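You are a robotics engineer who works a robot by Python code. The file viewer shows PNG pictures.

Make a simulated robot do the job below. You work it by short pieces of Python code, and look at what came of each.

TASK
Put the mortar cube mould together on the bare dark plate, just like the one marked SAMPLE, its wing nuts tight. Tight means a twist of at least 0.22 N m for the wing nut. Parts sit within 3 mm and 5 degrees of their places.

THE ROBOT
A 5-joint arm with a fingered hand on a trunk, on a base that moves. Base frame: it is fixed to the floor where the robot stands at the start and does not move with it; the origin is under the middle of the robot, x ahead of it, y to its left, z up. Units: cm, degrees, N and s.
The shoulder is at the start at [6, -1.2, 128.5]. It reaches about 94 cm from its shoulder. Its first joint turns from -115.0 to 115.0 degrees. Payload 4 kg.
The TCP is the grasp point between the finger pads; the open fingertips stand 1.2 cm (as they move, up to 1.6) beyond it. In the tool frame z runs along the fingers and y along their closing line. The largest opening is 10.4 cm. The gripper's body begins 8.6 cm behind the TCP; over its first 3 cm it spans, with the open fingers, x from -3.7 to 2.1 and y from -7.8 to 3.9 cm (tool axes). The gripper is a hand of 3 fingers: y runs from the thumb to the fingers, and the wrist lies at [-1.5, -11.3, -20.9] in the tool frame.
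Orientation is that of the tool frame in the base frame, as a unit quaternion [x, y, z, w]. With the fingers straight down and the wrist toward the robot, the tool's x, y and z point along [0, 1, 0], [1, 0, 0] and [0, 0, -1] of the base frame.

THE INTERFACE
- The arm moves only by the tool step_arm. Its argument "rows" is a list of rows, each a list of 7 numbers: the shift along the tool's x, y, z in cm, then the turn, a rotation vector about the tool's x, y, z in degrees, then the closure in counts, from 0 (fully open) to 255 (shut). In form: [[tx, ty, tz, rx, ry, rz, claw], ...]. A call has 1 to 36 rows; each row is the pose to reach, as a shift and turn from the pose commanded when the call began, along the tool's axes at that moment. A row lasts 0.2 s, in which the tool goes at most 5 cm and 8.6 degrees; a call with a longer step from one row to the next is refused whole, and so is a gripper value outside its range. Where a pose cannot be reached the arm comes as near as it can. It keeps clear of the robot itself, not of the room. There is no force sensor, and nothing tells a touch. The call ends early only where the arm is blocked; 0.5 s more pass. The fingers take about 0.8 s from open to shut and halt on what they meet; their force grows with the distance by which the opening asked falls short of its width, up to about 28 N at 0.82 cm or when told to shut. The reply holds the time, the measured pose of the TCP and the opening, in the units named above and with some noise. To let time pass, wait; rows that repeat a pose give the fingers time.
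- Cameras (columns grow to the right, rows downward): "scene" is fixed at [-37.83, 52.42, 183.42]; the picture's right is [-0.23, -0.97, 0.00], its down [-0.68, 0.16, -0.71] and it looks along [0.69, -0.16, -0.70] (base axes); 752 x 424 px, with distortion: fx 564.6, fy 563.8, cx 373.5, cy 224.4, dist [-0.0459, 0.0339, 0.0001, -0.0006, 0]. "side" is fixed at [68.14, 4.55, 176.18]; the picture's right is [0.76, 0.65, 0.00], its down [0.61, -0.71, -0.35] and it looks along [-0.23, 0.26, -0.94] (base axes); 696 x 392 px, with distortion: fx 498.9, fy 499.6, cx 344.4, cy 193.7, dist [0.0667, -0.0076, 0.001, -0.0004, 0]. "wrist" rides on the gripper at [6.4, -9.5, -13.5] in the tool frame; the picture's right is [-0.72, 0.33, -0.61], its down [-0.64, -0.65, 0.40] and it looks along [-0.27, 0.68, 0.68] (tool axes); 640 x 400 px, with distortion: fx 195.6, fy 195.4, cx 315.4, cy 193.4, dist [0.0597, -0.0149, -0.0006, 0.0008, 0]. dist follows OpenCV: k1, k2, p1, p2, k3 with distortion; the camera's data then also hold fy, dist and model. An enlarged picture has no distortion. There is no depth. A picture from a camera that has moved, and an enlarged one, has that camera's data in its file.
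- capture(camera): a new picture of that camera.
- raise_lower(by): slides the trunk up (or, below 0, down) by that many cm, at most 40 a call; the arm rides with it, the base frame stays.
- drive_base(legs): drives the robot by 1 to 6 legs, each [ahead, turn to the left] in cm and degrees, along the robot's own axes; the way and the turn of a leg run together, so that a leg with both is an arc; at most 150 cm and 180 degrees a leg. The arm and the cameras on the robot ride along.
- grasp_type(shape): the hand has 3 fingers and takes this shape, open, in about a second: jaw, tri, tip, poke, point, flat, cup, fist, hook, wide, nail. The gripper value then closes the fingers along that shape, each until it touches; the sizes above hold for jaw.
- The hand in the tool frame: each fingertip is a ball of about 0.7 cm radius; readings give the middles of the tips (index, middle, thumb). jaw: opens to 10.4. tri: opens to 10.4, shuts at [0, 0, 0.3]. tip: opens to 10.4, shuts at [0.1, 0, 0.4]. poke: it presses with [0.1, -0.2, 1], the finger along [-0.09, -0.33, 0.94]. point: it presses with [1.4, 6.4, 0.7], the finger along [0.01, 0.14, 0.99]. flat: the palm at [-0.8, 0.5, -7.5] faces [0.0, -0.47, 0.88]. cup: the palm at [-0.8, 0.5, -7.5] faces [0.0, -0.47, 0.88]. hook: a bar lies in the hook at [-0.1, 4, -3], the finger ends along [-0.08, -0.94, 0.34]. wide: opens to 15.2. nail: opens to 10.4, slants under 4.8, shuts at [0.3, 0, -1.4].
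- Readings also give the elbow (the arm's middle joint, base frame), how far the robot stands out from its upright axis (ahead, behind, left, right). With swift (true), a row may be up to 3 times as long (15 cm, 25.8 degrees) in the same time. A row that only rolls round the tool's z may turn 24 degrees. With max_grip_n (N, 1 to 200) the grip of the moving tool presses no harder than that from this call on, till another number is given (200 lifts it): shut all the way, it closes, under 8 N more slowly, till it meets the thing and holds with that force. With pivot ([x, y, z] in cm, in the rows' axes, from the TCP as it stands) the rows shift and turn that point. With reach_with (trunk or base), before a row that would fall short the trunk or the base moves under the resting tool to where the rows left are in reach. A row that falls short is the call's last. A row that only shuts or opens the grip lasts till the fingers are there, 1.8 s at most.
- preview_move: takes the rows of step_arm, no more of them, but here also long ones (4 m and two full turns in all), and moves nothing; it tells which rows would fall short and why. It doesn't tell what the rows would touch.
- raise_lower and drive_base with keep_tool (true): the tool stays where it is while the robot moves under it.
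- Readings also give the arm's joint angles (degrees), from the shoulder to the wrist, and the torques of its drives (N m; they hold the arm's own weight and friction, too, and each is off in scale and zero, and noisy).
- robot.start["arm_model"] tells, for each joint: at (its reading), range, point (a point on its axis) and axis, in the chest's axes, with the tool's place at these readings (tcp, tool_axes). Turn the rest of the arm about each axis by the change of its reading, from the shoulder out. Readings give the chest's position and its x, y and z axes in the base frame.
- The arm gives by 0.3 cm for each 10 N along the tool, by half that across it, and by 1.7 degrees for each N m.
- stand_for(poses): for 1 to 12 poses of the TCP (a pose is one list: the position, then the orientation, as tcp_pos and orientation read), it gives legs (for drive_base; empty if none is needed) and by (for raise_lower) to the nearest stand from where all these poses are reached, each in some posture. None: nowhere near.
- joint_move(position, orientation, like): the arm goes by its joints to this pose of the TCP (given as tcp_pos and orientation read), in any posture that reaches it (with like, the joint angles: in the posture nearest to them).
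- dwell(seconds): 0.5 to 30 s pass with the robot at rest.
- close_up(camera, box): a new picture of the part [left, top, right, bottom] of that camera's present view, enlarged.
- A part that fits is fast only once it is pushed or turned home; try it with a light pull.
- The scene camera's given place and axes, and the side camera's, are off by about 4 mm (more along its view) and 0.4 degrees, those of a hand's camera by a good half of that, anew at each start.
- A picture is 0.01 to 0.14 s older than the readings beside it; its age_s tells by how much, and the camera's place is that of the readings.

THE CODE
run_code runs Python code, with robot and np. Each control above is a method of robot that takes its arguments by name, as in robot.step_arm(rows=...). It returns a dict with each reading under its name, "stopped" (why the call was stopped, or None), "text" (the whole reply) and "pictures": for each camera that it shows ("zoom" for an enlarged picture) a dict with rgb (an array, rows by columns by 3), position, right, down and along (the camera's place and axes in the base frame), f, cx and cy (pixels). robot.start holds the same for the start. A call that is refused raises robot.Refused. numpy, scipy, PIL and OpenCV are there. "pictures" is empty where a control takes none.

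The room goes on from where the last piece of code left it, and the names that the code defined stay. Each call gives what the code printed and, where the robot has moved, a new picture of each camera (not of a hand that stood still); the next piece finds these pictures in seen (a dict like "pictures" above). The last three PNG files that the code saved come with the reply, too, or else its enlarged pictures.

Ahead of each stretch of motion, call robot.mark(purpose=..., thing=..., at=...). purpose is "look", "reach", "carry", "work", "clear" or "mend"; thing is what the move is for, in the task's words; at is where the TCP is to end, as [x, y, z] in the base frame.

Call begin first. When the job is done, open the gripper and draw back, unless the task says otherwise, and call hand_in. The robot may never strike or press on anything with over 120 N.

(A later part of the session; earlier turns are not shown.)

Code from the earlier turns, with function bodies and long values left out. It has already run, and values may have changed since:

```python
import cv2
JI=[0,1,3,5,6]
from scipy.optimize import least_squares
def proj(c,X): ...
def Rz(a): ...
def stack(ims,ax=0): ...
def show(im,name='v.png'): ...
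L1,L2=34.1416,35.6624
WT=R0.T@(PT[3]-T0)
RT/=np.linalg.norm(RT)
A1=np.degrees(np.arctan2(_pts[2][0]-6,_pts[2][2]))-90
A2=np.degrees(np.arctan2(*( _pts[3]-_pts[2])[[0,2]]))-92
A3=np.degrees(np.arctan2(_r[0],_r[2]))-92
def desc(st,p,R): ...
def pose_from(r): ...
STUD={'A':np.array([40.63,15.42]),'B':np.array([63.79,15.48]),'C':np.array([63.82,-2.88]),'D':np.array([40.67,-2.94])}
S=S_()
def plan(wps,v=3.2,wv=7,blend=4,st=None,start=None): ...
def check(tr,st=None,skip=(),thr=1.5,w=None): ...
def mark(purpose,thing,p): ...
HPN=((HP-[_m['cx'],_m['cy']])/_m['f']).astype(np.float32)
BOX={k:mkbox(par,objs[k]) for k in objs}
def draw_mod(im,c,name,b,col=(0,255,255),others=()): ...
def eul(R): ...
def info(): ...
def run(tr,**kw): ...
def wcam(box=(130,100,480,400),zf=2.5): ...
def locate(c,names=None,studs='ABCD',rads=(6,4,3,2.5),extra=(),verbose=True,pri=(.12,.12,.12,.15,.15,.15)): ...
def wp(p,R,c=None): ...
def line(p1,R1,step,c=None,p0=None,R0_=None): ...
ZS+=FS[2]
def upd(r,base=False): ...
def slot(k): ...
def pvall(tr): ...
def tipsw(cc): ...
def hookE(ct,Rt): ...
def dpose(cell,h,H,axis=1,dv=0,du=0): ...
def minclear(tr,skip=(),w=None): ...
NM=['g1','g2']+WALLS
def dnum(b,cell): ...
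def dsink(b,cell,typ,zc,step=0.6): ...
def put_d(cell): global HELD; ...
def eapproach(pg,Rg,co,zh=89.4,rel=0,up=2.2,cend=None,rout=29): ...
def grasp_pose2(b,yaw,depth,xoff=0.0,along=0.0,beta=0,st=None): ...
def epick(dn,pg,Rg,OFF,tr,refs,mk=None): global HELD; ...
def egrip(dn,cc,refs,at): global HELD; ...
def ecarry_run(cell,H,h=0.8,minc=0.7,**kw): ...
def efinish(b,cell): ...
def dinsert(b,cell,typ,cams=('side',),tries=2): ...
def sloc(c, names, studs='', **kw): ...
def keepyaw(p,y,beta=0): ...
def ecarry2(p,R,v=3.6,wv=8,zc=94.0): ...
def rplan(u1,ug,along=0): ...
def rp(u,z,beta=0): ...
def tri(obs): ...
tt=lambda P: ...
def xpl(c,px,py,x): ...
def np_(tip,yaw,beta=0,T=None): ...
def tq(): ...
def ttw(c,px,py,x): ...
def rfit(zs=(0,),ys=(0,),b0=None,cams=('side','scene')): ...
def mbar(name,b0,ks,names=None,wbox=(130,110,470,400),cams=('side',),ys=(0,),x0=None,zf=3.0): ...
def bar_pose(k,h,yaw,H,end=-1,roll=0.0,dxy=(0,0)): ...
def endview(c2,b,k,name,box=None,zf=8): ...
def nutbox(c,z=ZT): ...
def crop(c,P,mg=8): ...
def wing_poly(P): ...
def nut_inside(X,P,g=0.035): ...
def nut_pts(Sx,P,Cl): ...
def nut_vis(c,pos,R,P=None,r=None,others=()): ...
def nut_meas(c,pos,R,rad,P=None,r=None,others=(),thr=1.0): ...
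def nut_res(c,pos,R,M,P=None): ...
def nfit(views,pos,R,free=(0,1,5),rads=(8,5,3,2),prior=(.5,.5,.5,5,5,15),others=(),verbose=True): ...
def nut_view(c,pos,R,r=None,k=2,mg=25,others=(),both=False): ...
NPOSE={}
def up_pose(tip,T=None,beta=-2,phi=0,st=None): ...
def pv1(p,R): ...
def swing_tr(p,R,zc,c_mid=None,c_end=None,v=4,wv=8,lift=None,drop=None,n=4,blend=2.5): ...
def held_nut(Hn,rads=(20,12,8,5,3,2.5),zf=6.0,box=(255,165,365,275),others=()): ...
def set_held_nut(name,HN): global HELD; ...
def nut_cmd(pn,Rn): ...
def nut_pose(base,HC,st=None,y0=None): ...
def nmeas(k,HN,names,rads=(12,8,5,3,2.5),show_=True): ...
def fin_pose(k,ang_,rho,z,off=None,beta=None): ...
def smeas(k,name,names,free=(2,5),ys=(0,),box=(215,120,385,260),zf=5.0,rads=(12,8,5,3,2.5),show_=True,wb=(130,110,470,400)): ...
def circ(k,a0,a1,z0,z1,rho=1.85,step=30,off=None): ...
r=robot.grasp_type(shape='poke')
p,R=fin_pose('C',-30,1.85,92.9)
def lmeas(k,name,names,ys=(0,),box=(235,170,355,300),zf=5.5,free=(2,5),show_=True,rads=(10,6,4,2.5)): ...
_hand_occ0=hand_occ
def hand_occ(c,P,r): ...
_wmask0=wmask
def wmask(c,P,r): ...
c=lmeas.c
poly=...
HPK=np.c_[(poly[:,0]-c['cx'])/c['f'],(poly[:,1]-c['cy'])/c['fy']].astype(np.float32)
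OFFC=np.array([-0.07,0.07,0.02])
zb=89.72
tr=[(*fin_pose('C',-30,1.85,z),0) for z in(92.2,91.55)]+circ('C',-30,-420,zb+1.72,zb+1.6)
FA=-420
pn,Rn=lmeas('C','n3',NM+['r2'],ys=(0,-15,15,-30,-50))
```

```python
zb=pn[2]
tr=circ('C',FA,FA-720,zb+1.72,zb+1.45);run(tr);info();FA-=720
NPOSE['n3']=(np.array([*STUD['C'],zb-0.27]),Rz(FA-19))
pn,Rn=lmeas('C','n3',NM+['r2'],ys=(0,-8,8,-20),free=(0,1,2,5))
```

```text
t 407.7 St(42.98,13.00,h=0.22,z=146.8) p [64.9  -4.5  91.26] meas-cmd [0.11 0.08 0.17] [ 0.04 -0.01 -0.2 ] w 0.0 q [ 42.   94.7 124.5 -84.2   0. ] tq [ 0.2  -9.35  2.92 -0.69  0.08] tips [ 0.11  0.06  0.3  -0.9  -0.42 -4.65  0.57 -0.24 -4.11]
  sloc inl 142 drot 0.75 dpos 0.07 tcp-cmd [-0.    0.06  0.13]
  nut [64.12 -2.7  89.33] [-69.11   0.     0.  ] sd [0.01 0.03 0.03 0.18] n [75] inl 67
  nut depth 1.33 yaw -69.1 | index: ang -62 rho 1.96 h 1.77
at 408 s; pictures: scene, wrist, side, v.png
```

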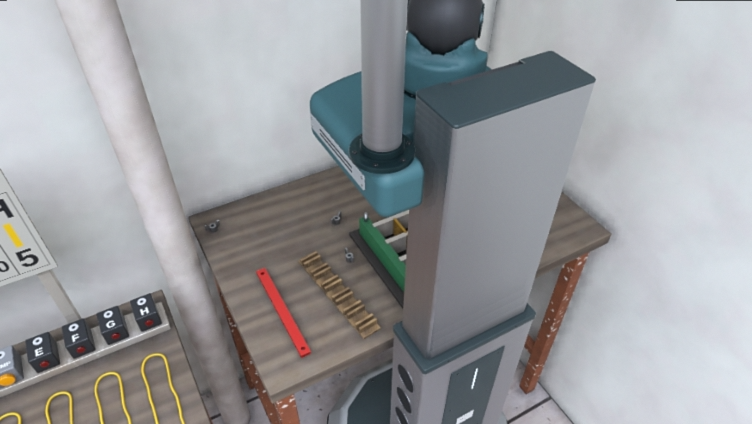

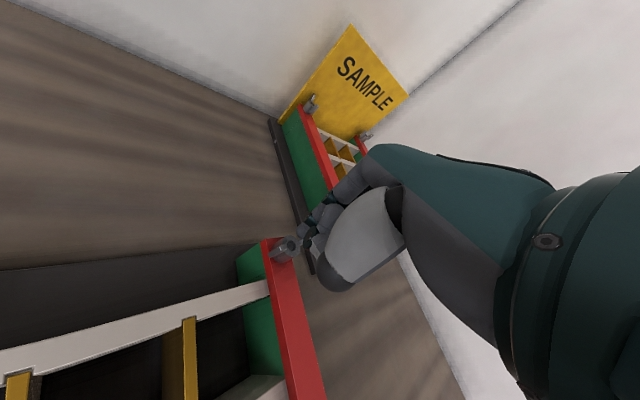

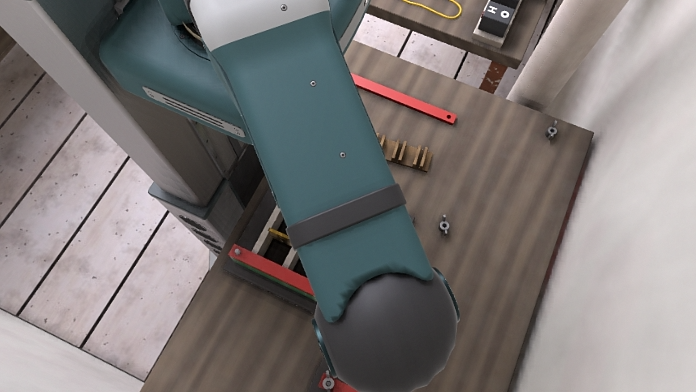

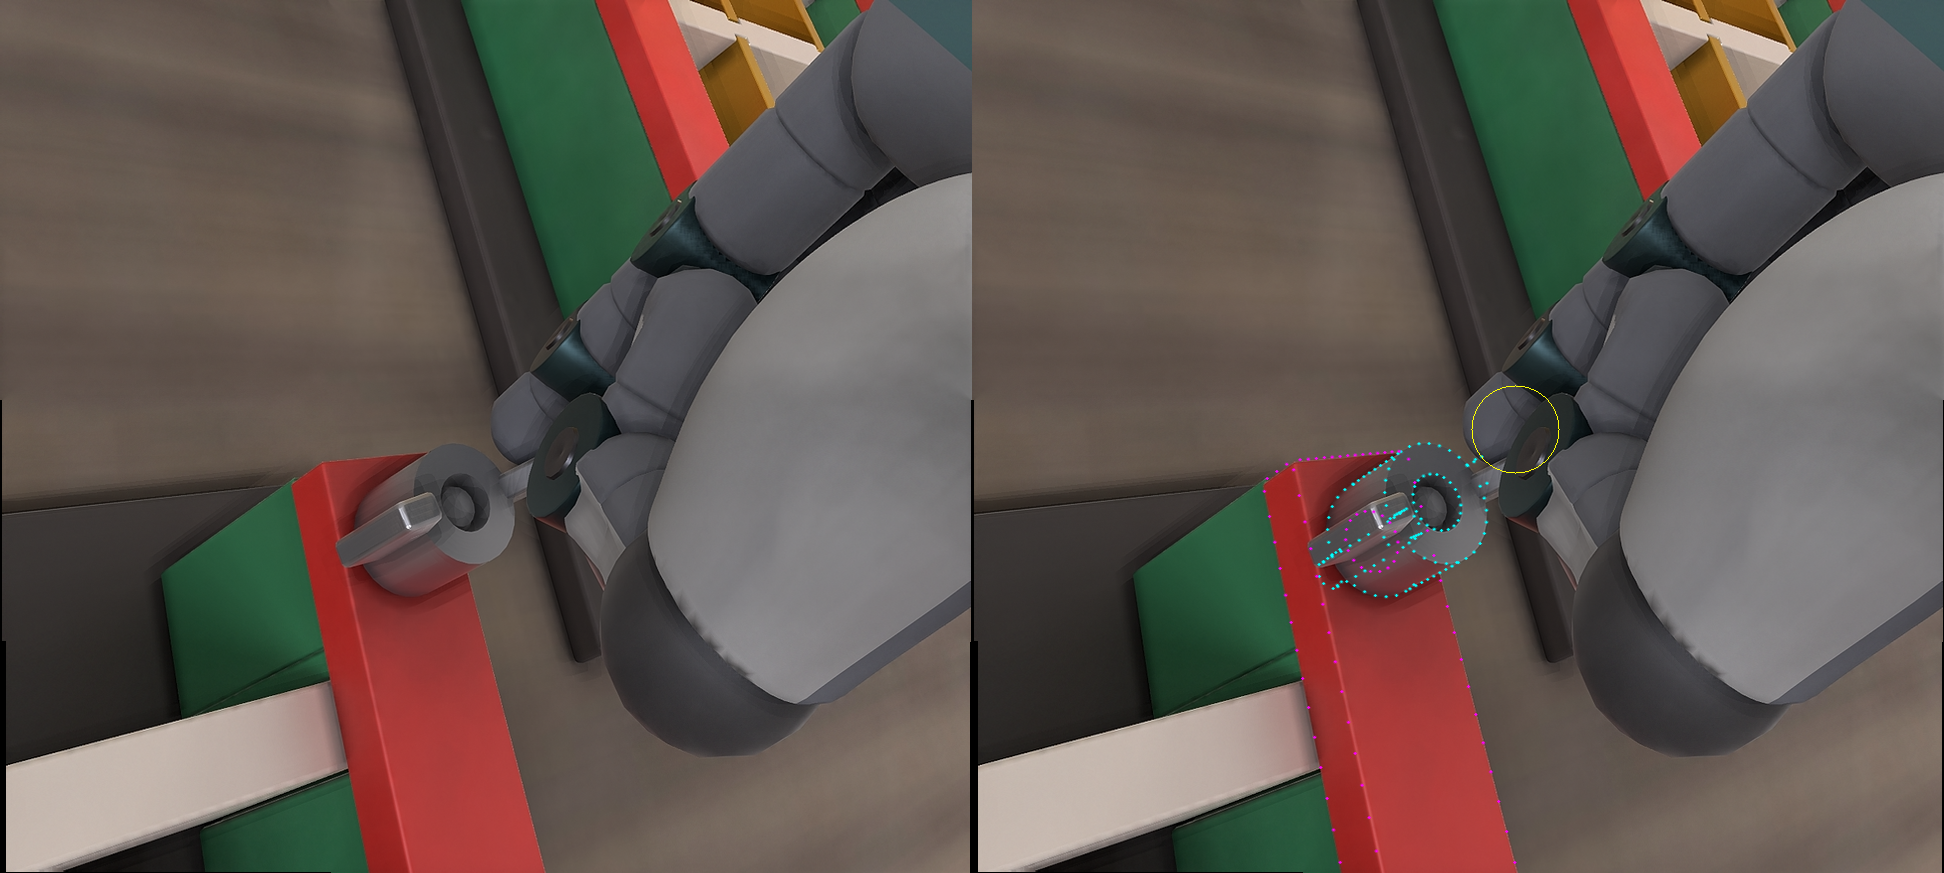

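```python
# gravity model of the drives, from the readings with an empty hand
def gfeat(qd):
    qd=np.atleast_2d(qd);a1=np.radians(qd[:,1]+A1);a2=np.radians(qd[:,1]+qd[:,2]+A2);a3=np.radians(qd[:,1]+qd[:,2]+qd[:,3]+A3);ro=np.radians(qd[:,4])
    return np.stack([np.sin(a1),np.cos(a1),np.sin(a2),np.cos(a2),np.sin(a3),np.cos(a3),np.cos(a3)*np.cos(ro),np.cos(a3)*np.sin(ro),np.sin(a3)*np.sin(ro),np.sin(a3)*np.cos(ro),np.ones(len(qd))],1)
L=S.log;Q=np.array([np.array(l['joint angles'])[JI] for l in L]);TQ=np.array([np.array(l['joint torques'])[JI] for l in L]);X=gfeat(Q)
cols={0:[10],1:[0,1,2,3,4,5,6,7,10],2:[2,3,4,5,6,7,10],3:[4,5,6,7,10],4:[8,9,10]};GM=np.zeros((11,5))
for j,cs_ in cols.items():
    GM[cs_,j]=least_squares(lambda x:X[:,cs_]@x-TQ[:,j],np.zeros(len(cs_)),loss='soft_l1',f_scale=0.15).x
res=TQ-X@GM;print('robust sd',1.48*np.median(np.abs(res),0))
def force(r=None,tip=None):
    r=r or S.r;qd=np.array(r['joint angles'])[JI];d=np.array(r['joint torques'])[JI]-(gfeat(qd)@GM)[0]
    p,R=pose_from(r);P=p+R@(np.array(r['fingertips'][0]) if tip is None else tip);az=S.st.h-qd[0];n=Rz(az)@[0,1,0];rad=Rz(az)@[1,0,0]
    a1=np.radians(qd[1]+A1);J=S.st.J;E=J+L1*(np.sin(a1)*rad+np.cos(a1)*np.array([0,0,1]));Wr=p+R@WT
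    A=np.array([-np.cross(ax,(P-o)/100) for ax,o in((np.array([0,0,-1.]),J),(n,J),(n,E),(n,Wr),(R@RT,Wr))])
    sd=np.array([0.35,0.45,0.45,0.15,0.07]);F=np.linalg.lstsq(A/sd[:,None],d/sd,rcond=None)[0];force.res=d-A@F;force.d=d;return F,P
def twist_est(k,r=None):
    F,P=force(r);P=P+(S.p+OFFC-pose_from(r or S.r)[0])*0;d=P[:2]-STUD[k];return F,(d[0]*F[1]-d[1]*F[0])/100,np.degrees(np.arctan2(d[1],d[0])),np.hypot(*d)
for l in L[-22:]: print(l['time_s'],force(l)[0],force.res)
zb=pn[2]
tr=circ('C',FA,FA-360,zb+1.68,zb+1.55);run(tr);FA-=360;zb-=0.125;print(FA,twist_est('C'),S.r['fingertips'][0])
for i in range(6):
    if np.hypot(*force()[0][:2])>3.5: break
    run(circ('C',FA,FA-90,zb+1.68,zb+1.65));FA-=90;zb-=0.031;print(FA,twist_est('C'),S.r['fingertips'][0])
info()
NPOSE['n3']=(np.array([*STUD['C'],zb]),Rz(FA-15))
pn,Rn=lmeas('C','n3',NM+['r2'],ys=(0,-8,8,16,30,45,60),free=(2,5))
```

```text
robust sd [0.28 0.39 0.38 0.18 0.06]
358.8 [0.1  0.36 0.72] [-0.   -0.11  0.08  0.02  0.  ]
364.3 [ 0.41  0.41 -0.51] [-0.   -0.04 -0.01  0.01 -0.01]
365.4 [ 0.45 -0.06 -0.58] [ 0.02  0.07  0.01 -0.02  0.04]
366.7 [-0.51 -0.32  0.71] [-0.   -0.03 -0.01  0.02 -0.  ]
371.0 [ 0.86  0.46 -0.65] [-0.04 -0.34  0.09  0.07 -0.03]
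372.4 [-2.    0.94  1.82] [-0.01 -0.29  0.07  0.07 -0.01]
372.9 [-4.47  0.07  2.51] [ 0.15  0.24 -0.07 -0.03  0.09]
373.9 [-1.19  2.57  1.16] [-0.14  0.25 -0.06 -0.08 -0.07]
374.6 [0.5  1.94 0.34] [-0.02  0.03 -0.01 -0.01 -0.01]
375.6 [ 1.5   1.94 -0.05] [-0.16  0.13 -0.03 -0.06 -0.09]
376.5 [-0.86  1.03 10.15] [ 0.01 -0.36  0.1   0.09  0.01]
378.9 [-0.55  0.62  1.74] [ 0.02  0.28 -0.02 -0.07 -0.02]
381.9 [1.37 0.97 0.38] [ 0.07 -0.19  0.01  0.03 -0.06]
386.8 [ 4.92 -1.9  -1.89] [ 0.   -0.09  0.    0.02 -0.  ]
391.7 [ 4.   -2.43 -1.46] [ 0.   -0.08  0.    0.02 -0.02]
392.2 [ 4.94 -1.32 -1.37] [ 0.   -0.07  0.    0.01 -0.02]
394.0 [0.1  1.04 0.67] [ 0.    0.16 -0.   -0.04  0.  ]
396.2 [-0.81 -0.38  1.23] [-0.03  0.16 -0.06 -0.02  0.04]
397.8 [ 0.19 -0.71  0.21] [-0.04 -0.12  0.03  0.02 -0.01]
398.9 [-0.12 -1.21 -0.66] [ 0.02  0.2  -0.06 -0.04  0.01]
402.4 [ 2.37  1.37 -0.24] [-0.08  0.09 -0.02 -0.03 -0.03]
407.7 [1.16 1.53 1.56] [ 0.06  0.15 -0.05 -0.03  0.02]
-1500 (array([ 2.17,  0.76, -0.76]), np.float64(0.04200389965569753), np.float64(-59.63849892367306), np.float64(1.8620219428043099)) [0.34, 0.0, 0.36]
-1590 (array([0.81, 1.01, 1.07]), np.float64(-0.008880751743333975), np.float64(-152.1979419886436), np.float64(1.7364967536633897)) [0.24, -0.1, 0.28]
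-1680 (array([-11.15,  -6.5 ,   2.25]), np.float64(0.29047714976708355), np.float64(127.39905799381594), np.float64(2.2684809123559946)) [0.34, -0.25, 0.22]
t 412.6 St(42.96,13.00,h=0.21,z=146.8) p [63.05 -1.31 91.08] meas-cmd [-0.31 -0.    0.11] [ 0.04  0.03 -0.23] w 0.0 q [ 39.4  98.8 126.4 -90.2  -0.1] tq [ -2.9  -10.87   1.46  -1.44   0.73] tips [ 0.34 -0.25  0.22 -0.9  -0.42 -4.65  0.52 -0.43 -4.09]
  sloc inl 274 drot 0.20 dpos 0.13 tcp-cmd [-0.32 -0.02  0.06]
  nut [64.17 -2.72 89.28] [99.75  0.    0.  ] sd [0.03 0.24] n [15] inl 12
  nut depth 1.38 yaw 99.7 | index: ang 128 rho 2.26 h 1.60
at 413 s; pictures: scene, wrist, side, v.png
```

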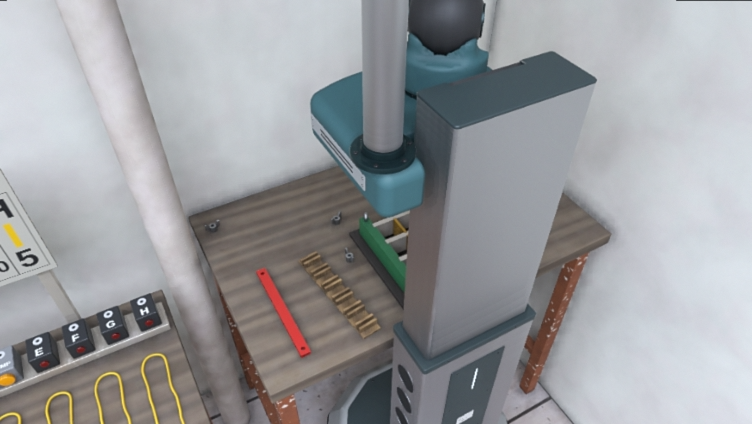

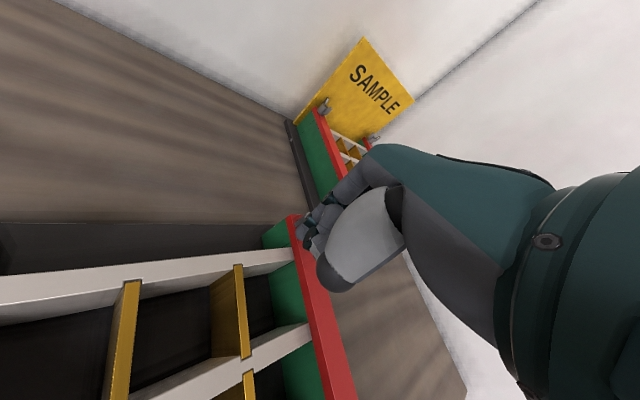

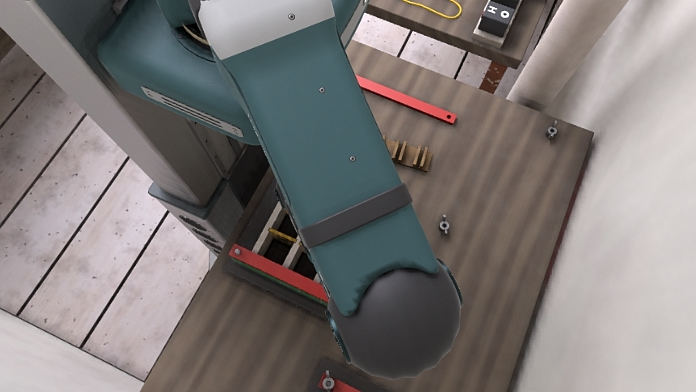

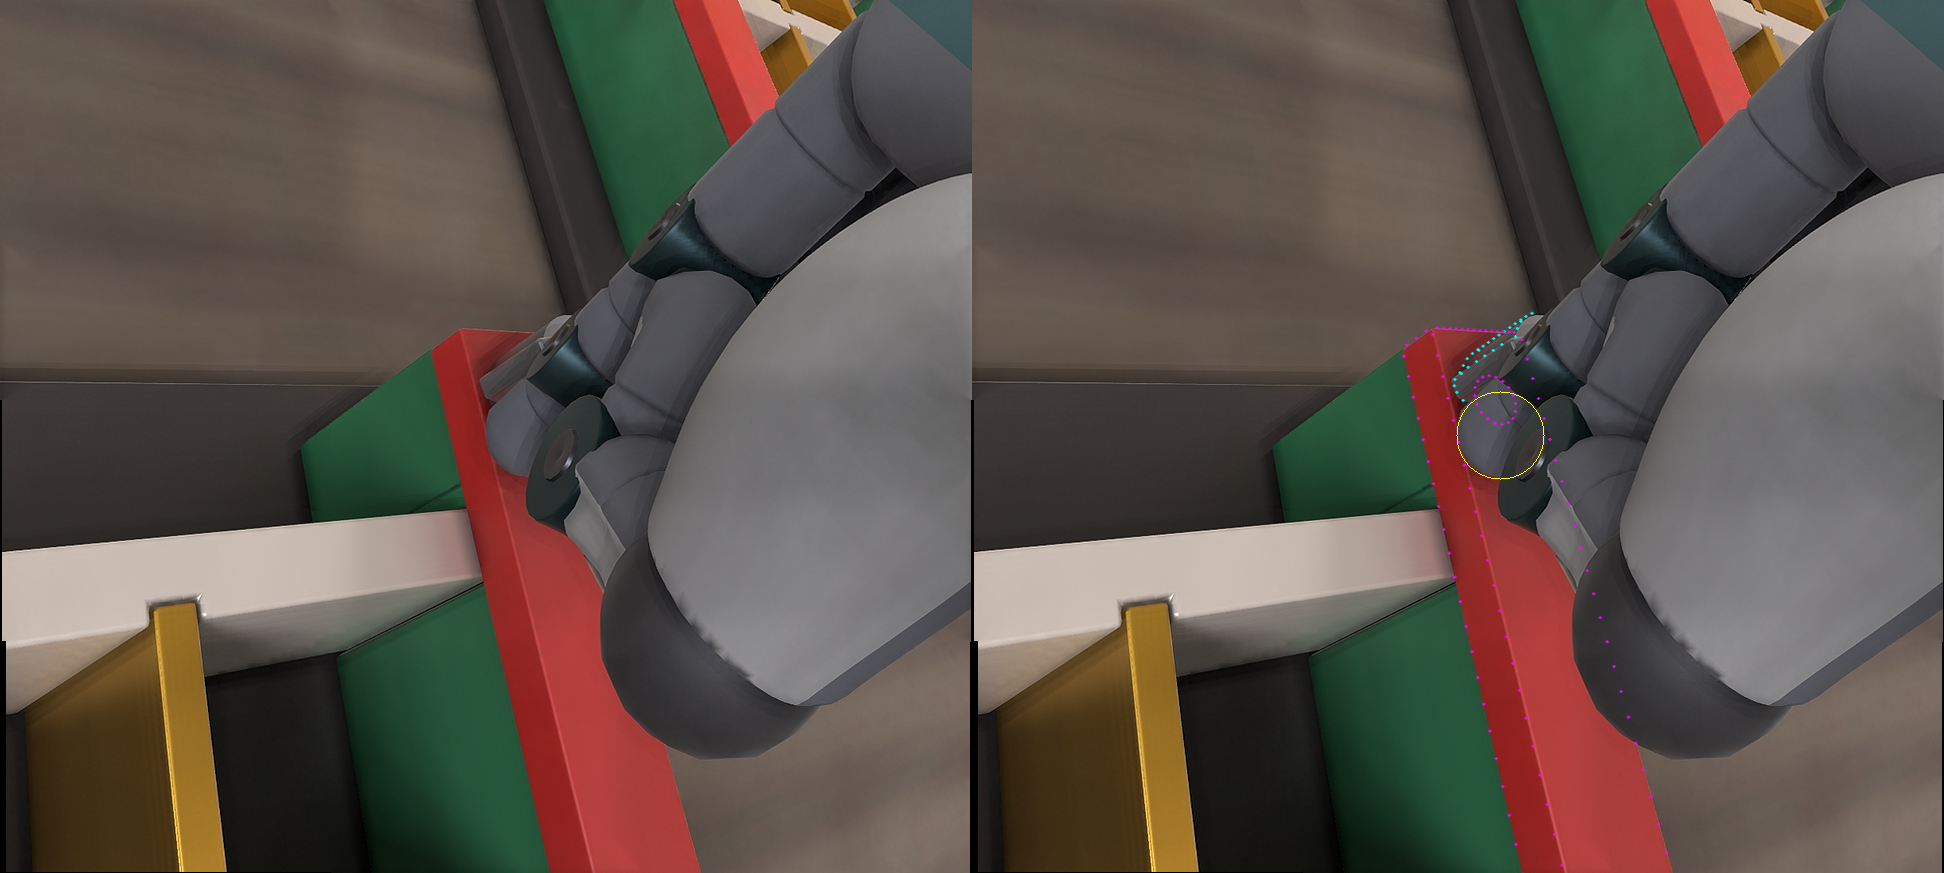

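```python
c=lmeas.c;cz_=wcam((285,195,335,250),10);d=c['tR']@cz_['tR'].T
cz_['R']=cz_['R']@d.T;cz_['C']=c['tp']+d@(cz_['C']-cz_['tp']);cz_['tp'],cz_['tR']=c['tp'],c['tR']
ims=[]
for y in(100,106,112):
    im=cz_['rgb'].copy()
    for q_ in proj(cz_,nut_vis(cz_,np.array([*STUD['C'],ZS-1.52]),Rz(y))[1]): cv2.circle(im,tuple(np.round(q_*16).astype(int)),18,(0,255,255),-1,cv2.LINE_AA,4)
    draw_mod(im,cz_,'r2',BOX['r2'],(255,0,255));ims.append(im[100:600,100:600])
show(stack([np.hstack([cz_['rgb'][100:600,100:600],ims[0]]),np.hstack(ims[1:])],0))
```

```text
at 413 s; pictures: v.png
```

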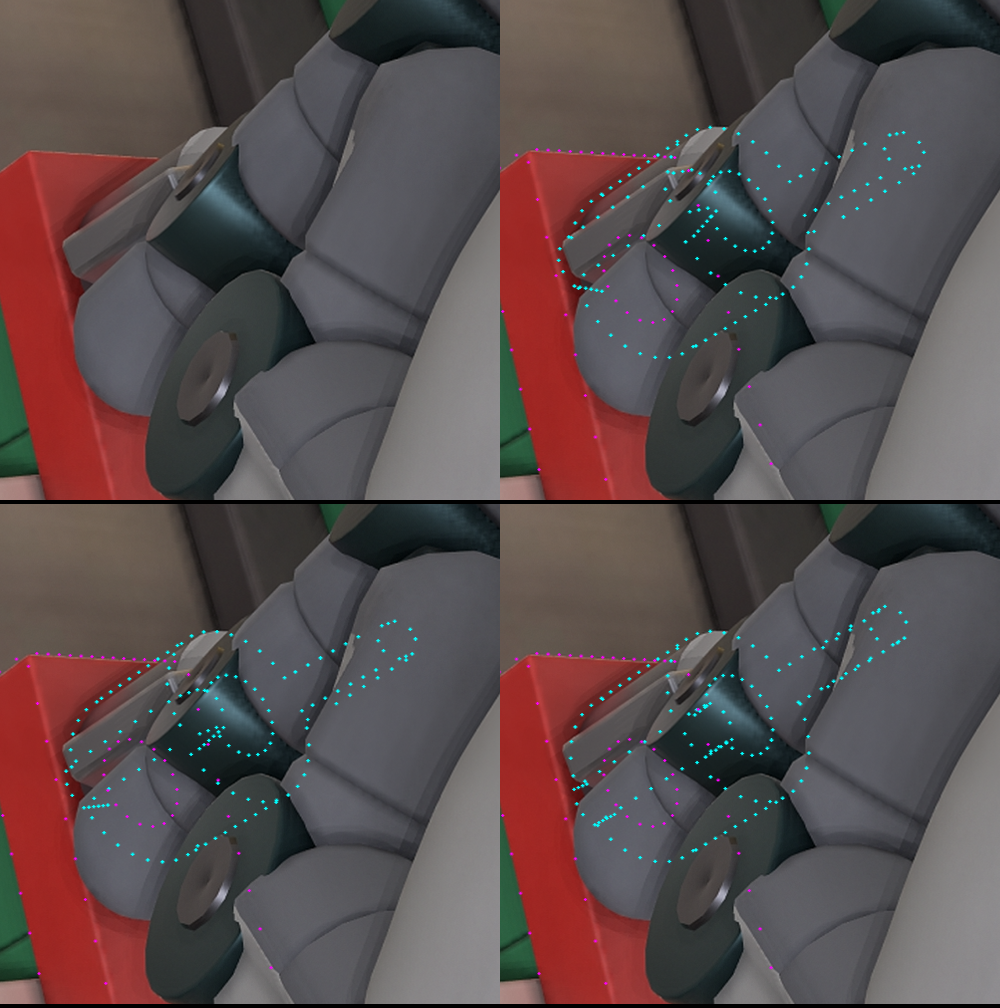

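```python
def wing_push(k,wy,along,lat,z):
    w=np.array([np.cos(np.radians(wy)),np.sin(np.radians(wy))]);n=np.array([w[1],-w[0]]);d=along*w+lat*n
    return (*fin_pose(k,np.degrees(np.arctan2(d[1],d[0])),np.hypot(*d),z),0)
def wing_state(k,wy):
    w=np.array([np.cos(np.radians(wy)),np.sin(np.radians(wy))]);n=np.array([w[1],-w[0]]);F,P=force();d=P[:2]-STUD[k]
    print('  F',F,'normal %.1f radial %.1f | tip along %.2f lat %.2f z %.2f'%(-F[:2]@n,F[:2]@w,d@w,d@n,P[2]),S.r['fingertips'][0],force.res);return -F[:2]@n
wing_state('C',99)
zf_=ZS-1.52+1.68
run([wing_push('C',99,1.4,-0.62,zf_),wing_push('C',99,1.25,-0.45,zf_),wing_push('C',99,1.2,-0.3,zf_)]);wing_state('C',99)
def wingview(k,names,ys,depth=1.52,box=(275,185,345,260),zf=7):
    cb=wcam((130,110,470,400),3.0);c=sloc(cb,names,'');cz_=wcam(box,zf);d=c['tR']@cz_['tR'].T
    cz_['R']=cz_['R']@d.T;cz_['C']=c['tp']+d@(cz_['C']-cz_['tp']);cz_['tp'],cz_['tR']=c['tp'],c['tR'];ims=[cz_['rgb']]
    for y in ys:
        im=cz_['rgb'].copy()
        for q_ in proj(cz_,nut_vis(cz_,np.array([*STUD[k],ZS-depth]),Rz(y))[1]): cv2.circle(im,tuple(np.round(q_*16).astype(int)),15,(0,255,255),-1,cv2.LINE_AA,4)
        ims.append(im)
    show(np.hstack(ims));d=tipsw(c)[0]-[*STUD[k],ZS-depth];print('  tip ang %.0f rho %.2f h %.2f'%(np.degrees(np.arctan2(d[1],d[0])),np.hypot(*d[:2]),d[2]));return cz_
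cz_=wingview('C',NM+['r2'],(85,95))
```

```text
F [-11.15  -6.5    2.25] normal 12.0 radial -4.7 | tip along 2.00 lat -1.08 z 90.94 [0.34, -0.25, 0.22] [ 0.34  0.25 -0.11 -0.02  0.09]
  F [-23.13  -6.63   6.04] normal 23.9 radial -2.9 | tip along 2.01 lat -1.15 z 91.01 [0.3, -0.51, 0.17] [ 0.9   1.26 -0.49 -0.19  0.22]
  sloc inl 274 drot 0.07 dpos 0.13 tcp-cmd [-0.61  0.4   0.08]
  tip ang 128 rho 2.38 h 1.78
at 414 s; pictures: scene, wrist, side, v.png
```

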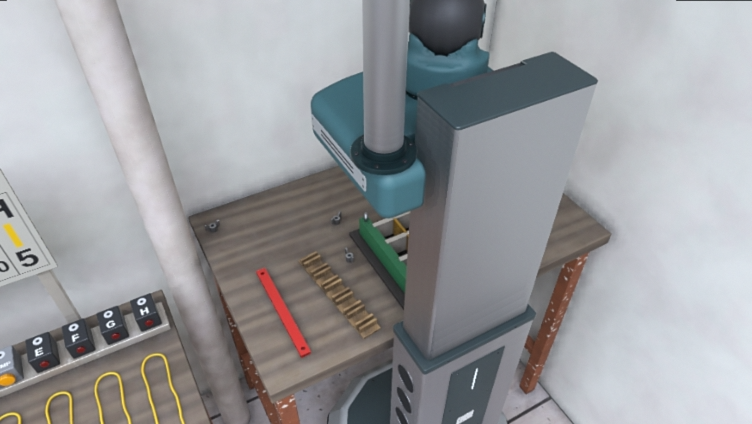

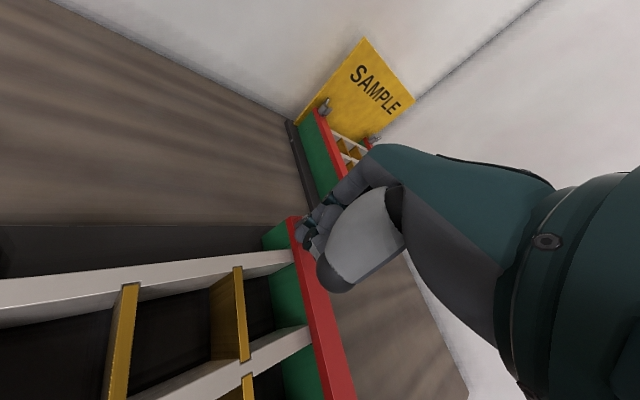

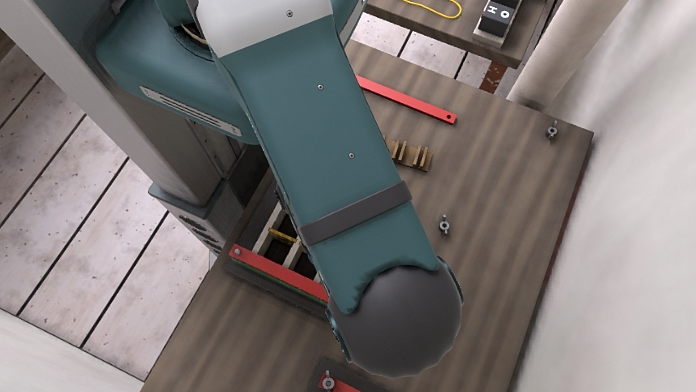

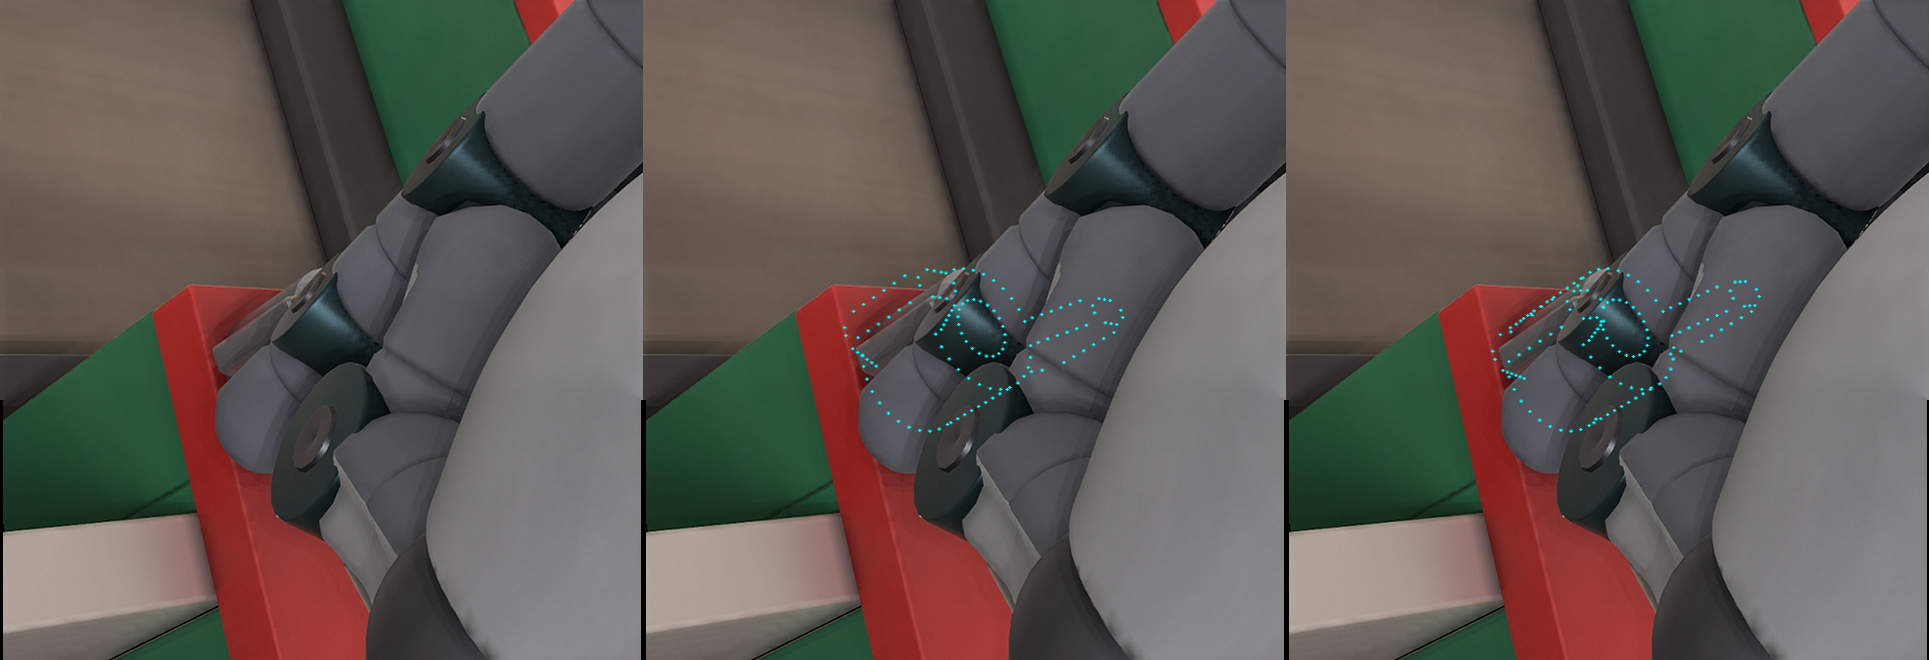

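```python
print(force.d)
tr=[wing_push('C',99,1.6,-1.0,zf_),wing_push('C',99,1.6,-1.35,zf_+0.3),wing_push('C',99,1.5,-1.3,zf_+1.3),(*fin_pose('C',60,0.6,zf_+1.9),0),wing_push('C',-81,1.45,-1.2,zf_+1.5),wing_push('C',-81,1.5,-1.2,zf_+0.5),wing_push('C',-81,1.5,-1.1,zf_+0.05)]
run(tr);wing_state('C',-81)
NPOSE['n3']=(np.array([*STUD['C'],ZS-1.52]),Rz(-81))
pn,Rn=lmeas('C','n3',NM+['r2'],ys=(0,-4,4),free=(0,1,2,5),box=(260,205,330,275),zf=9,rads=(8,5,3))
```

```text
[-3.63 -4.98 -7.52 -2.04  1.11]
  F [ 0.75  0.45 -0.11] normal 0.8 radial -0.3 | tip along 1.60 lat -1.25 z 90.86 [0.3, 0.13, 0.27] [-0.02  0.09 -0.03 -0.02 -0.01]
  sloc inl 149 drot 0.56 dpos 0.16 tcp-cmd [-0.02  0.01  0.08]
  nut [64.15 -2.69 89.32] [-81.62   0.     0.  ] sd [0.01 0.02 0.02 0.15] n [61] inl 55
  nut depth 1.35 yaw -81.6 | index: ang -43 rho 2.01 h 1.65
at 416 s; pictures: scene, wrist, side, v.png
```

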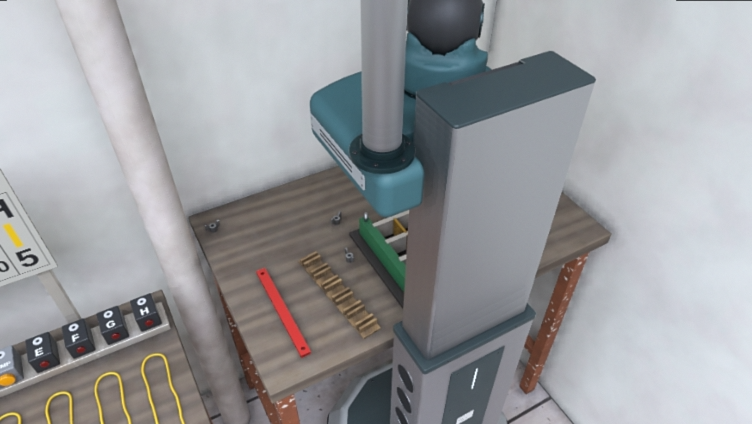

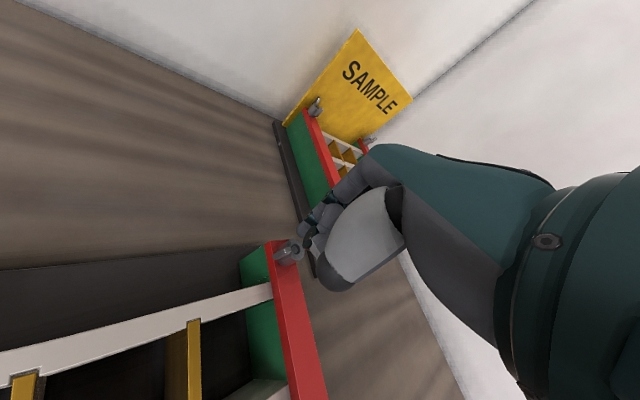

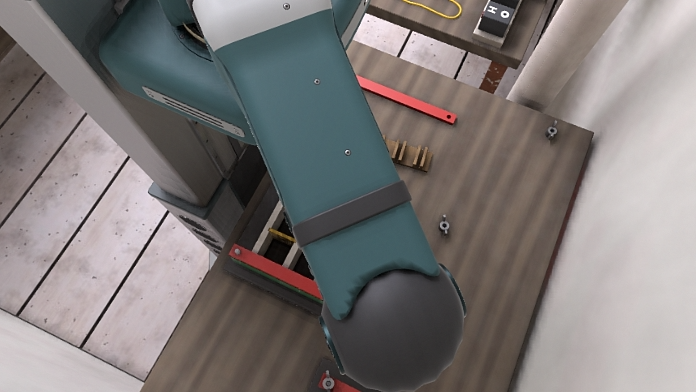

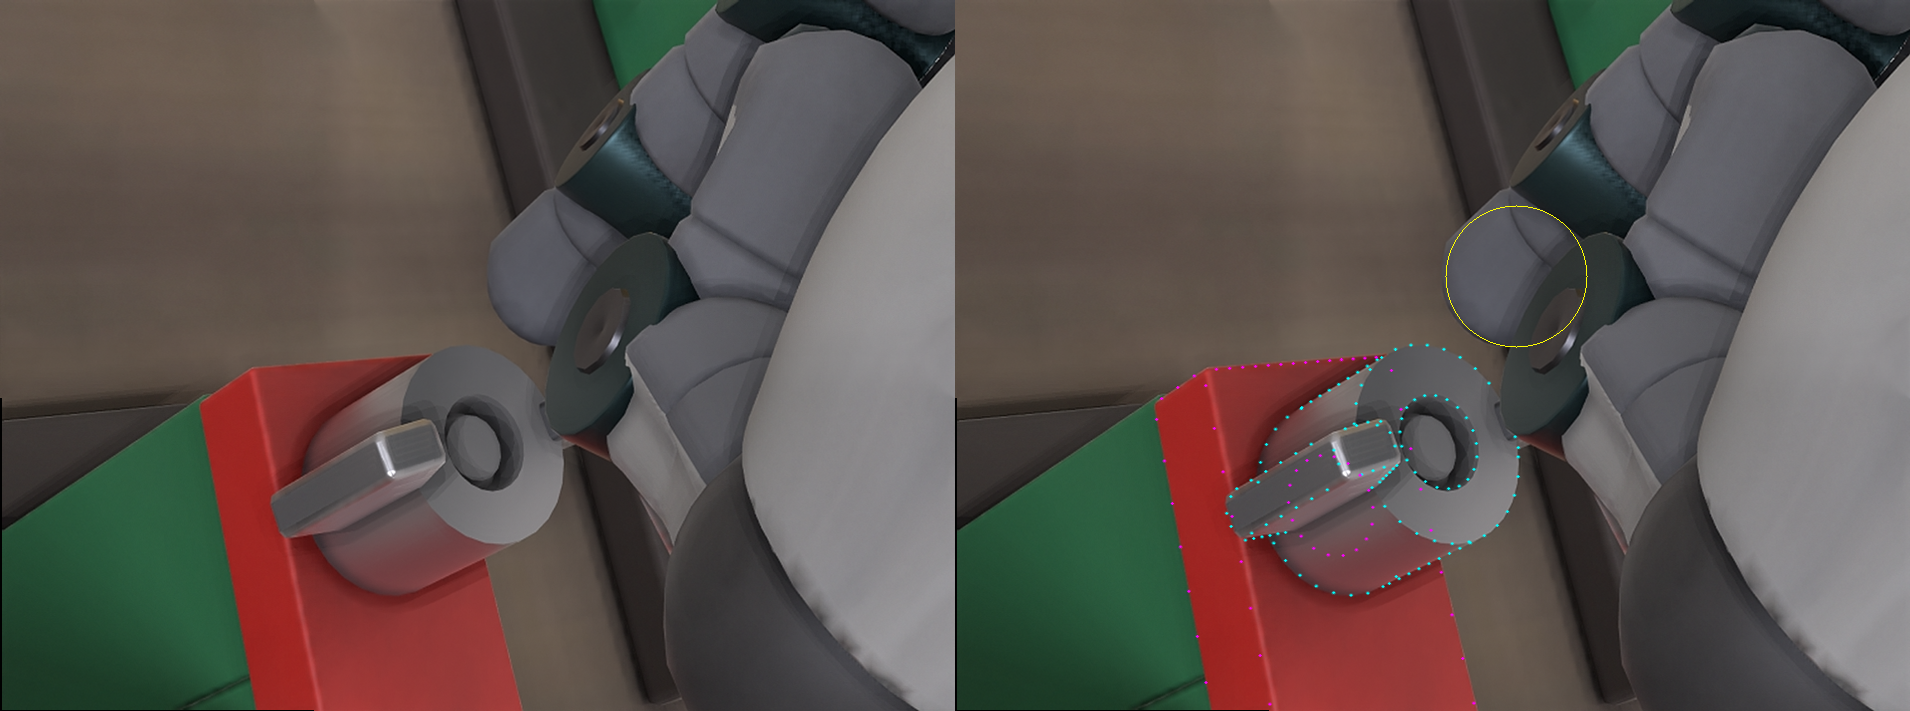

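```python
zf_=pn[2]+1.75
def nutang(k,name,names,ys=(0,-4,4),box=(260,205,330,275)):
    p_,R_=lmeas(k,name,names,ys=ys,free=(0,1,2,5),box=box,zf=9,rads=(8,5,3));NPOSE[name]=(np.array([*STUD[k],p_[2]]),R_);return p_,R_
NPOSE['n3']=(np.array([*STUD['C'],pn[2]]),Rn)
run([wing_push('C',-81.6,1.6,-0.7,zf_),wing_push('C',-81.6,1.4,-0.45,zf_),wing_push('C',-81.6,1.25,-0.28,zf_)]);N=wing_state('C',-81.6)
pn,Rn=nutang('C','n3',NM+['r2'],ys=(0,-5,-10,-16))
```

```text
F [ 4.53 -0.16  1.  ] normal 4.5 radial 0.8 | tip along 1.51 lat -0.59 z 90.99 [0.21, 0.24, 0.38] [-0.26 -0.32  0.11  0.04 -0.08]
  sloc inl 161 drot 0.63 dpos 0.17 tcp-cmd [ 0.05 -0.01  0.07]
  nut [64.1  -2.62 89.44] [-81.68   0.     0.  ] sd [0.01 0.02 0.03 0.16] n [53] inl 49
  nut depth 1.22 yaw -81.7 | index: ang -63 rho 1.57 h 1.79
at 417 s; pictures: scene, wrist, side, v.png
```

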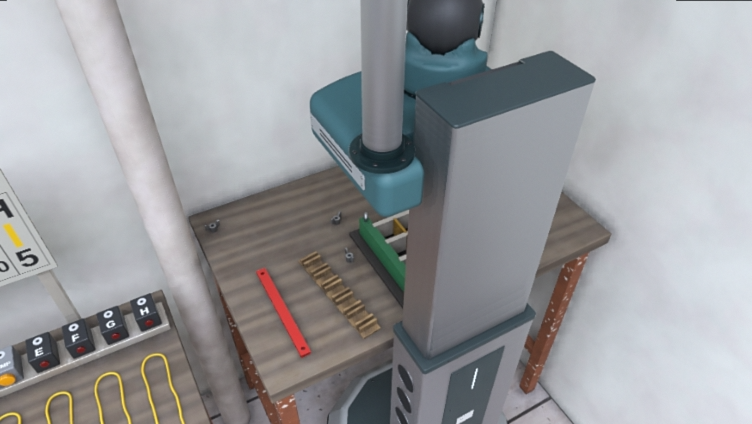

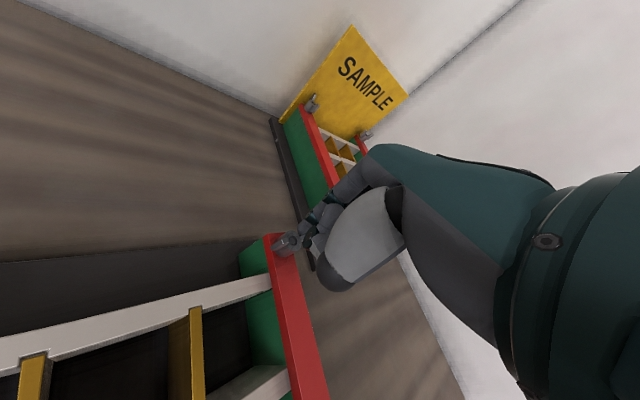

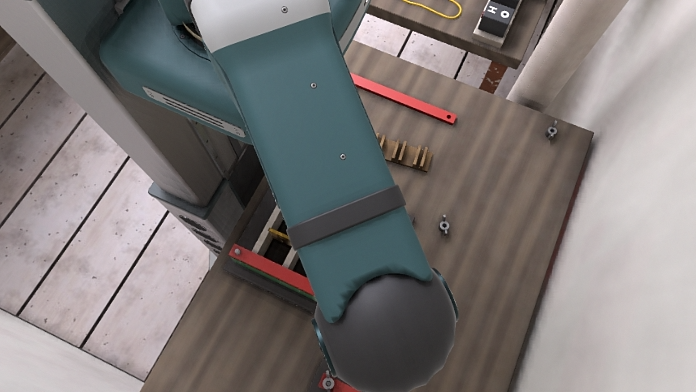

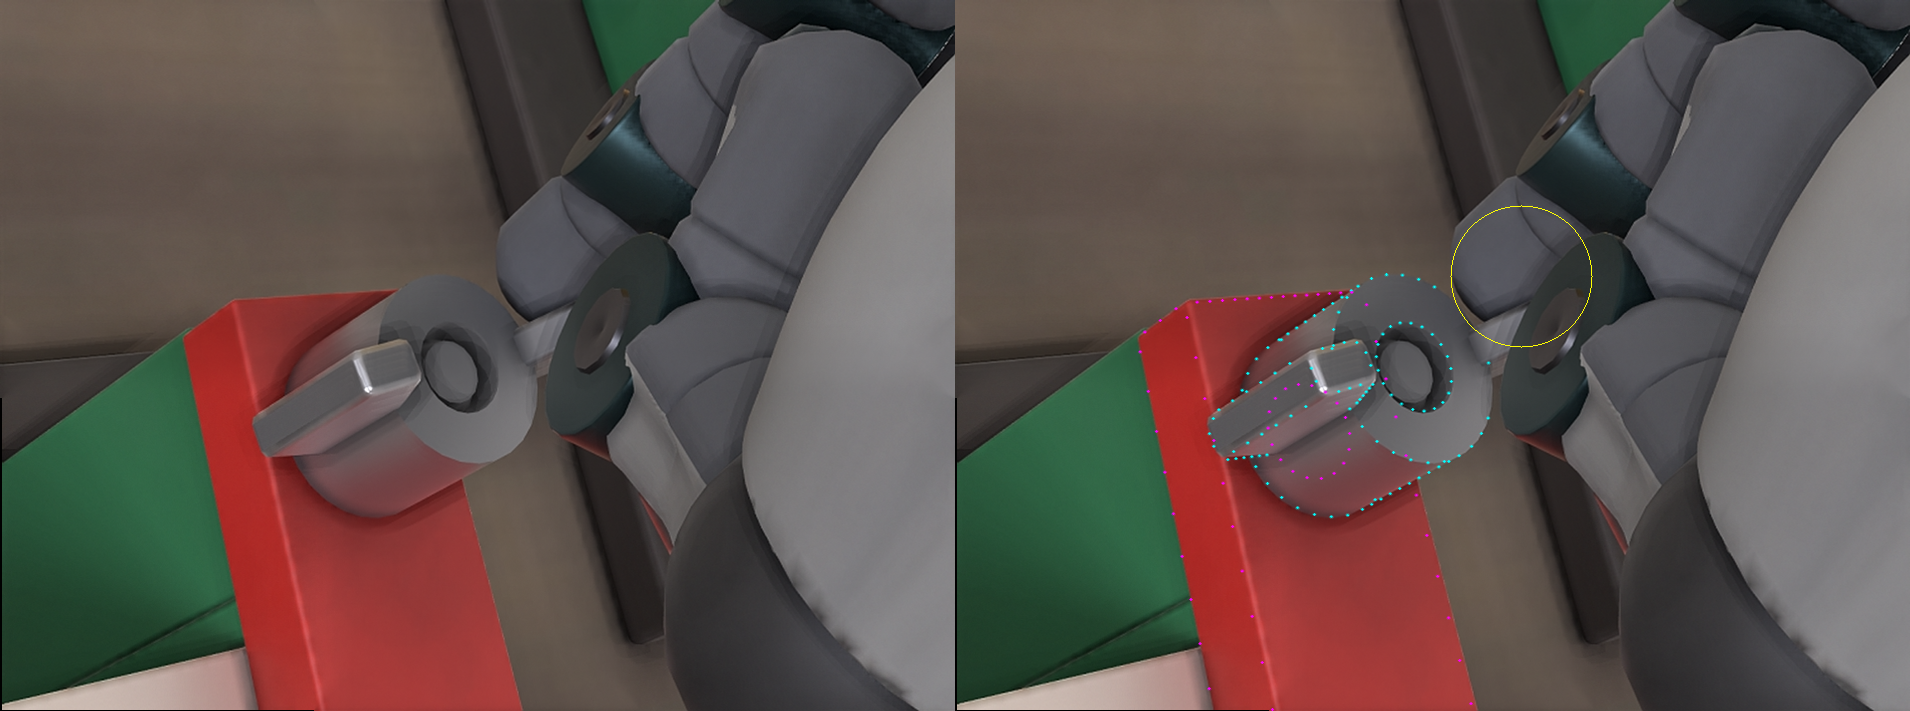

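```python
run([wing_push('C',-81.6,1.1,-0.05,zf_),wing_push('C',-81.6,0.98,0.15,zf_),wing_push('C',-81.6,0.92,0.3,zf_)]);N=wing_state('C',-81.6);print(force.d)
pn,Rn=nutang('C','n3',NM+['r2'],ys=(0,-5,-10,-16))
```

```text
F [16.81  1.61 -0.15] normal 16.9 radial 0.9 | tip along 1.53 lat -0.48 z 91.14 [0.17, 0.46, 0.31] [-0.85 -1.29  0.48  0.19 -0.28]
[ 2.4   5.01  6.01  2.35 -0.83]
  sloc inl 169 drot 0.17 dpos 0.08 tcp-cmd [ 0.49 -0.18  0.04]
  nut [64.09 -2.56 89.53] [-82.23   0.     0.  ] sd [0.01 0.02 0.02 0.15] n [63] inl 58
  nut depth 1.14 yaw -82.2 | index: ang -66 rho 1.61 h 1.91
at 418 s; pictures: scene, wrist, side, v.png
```

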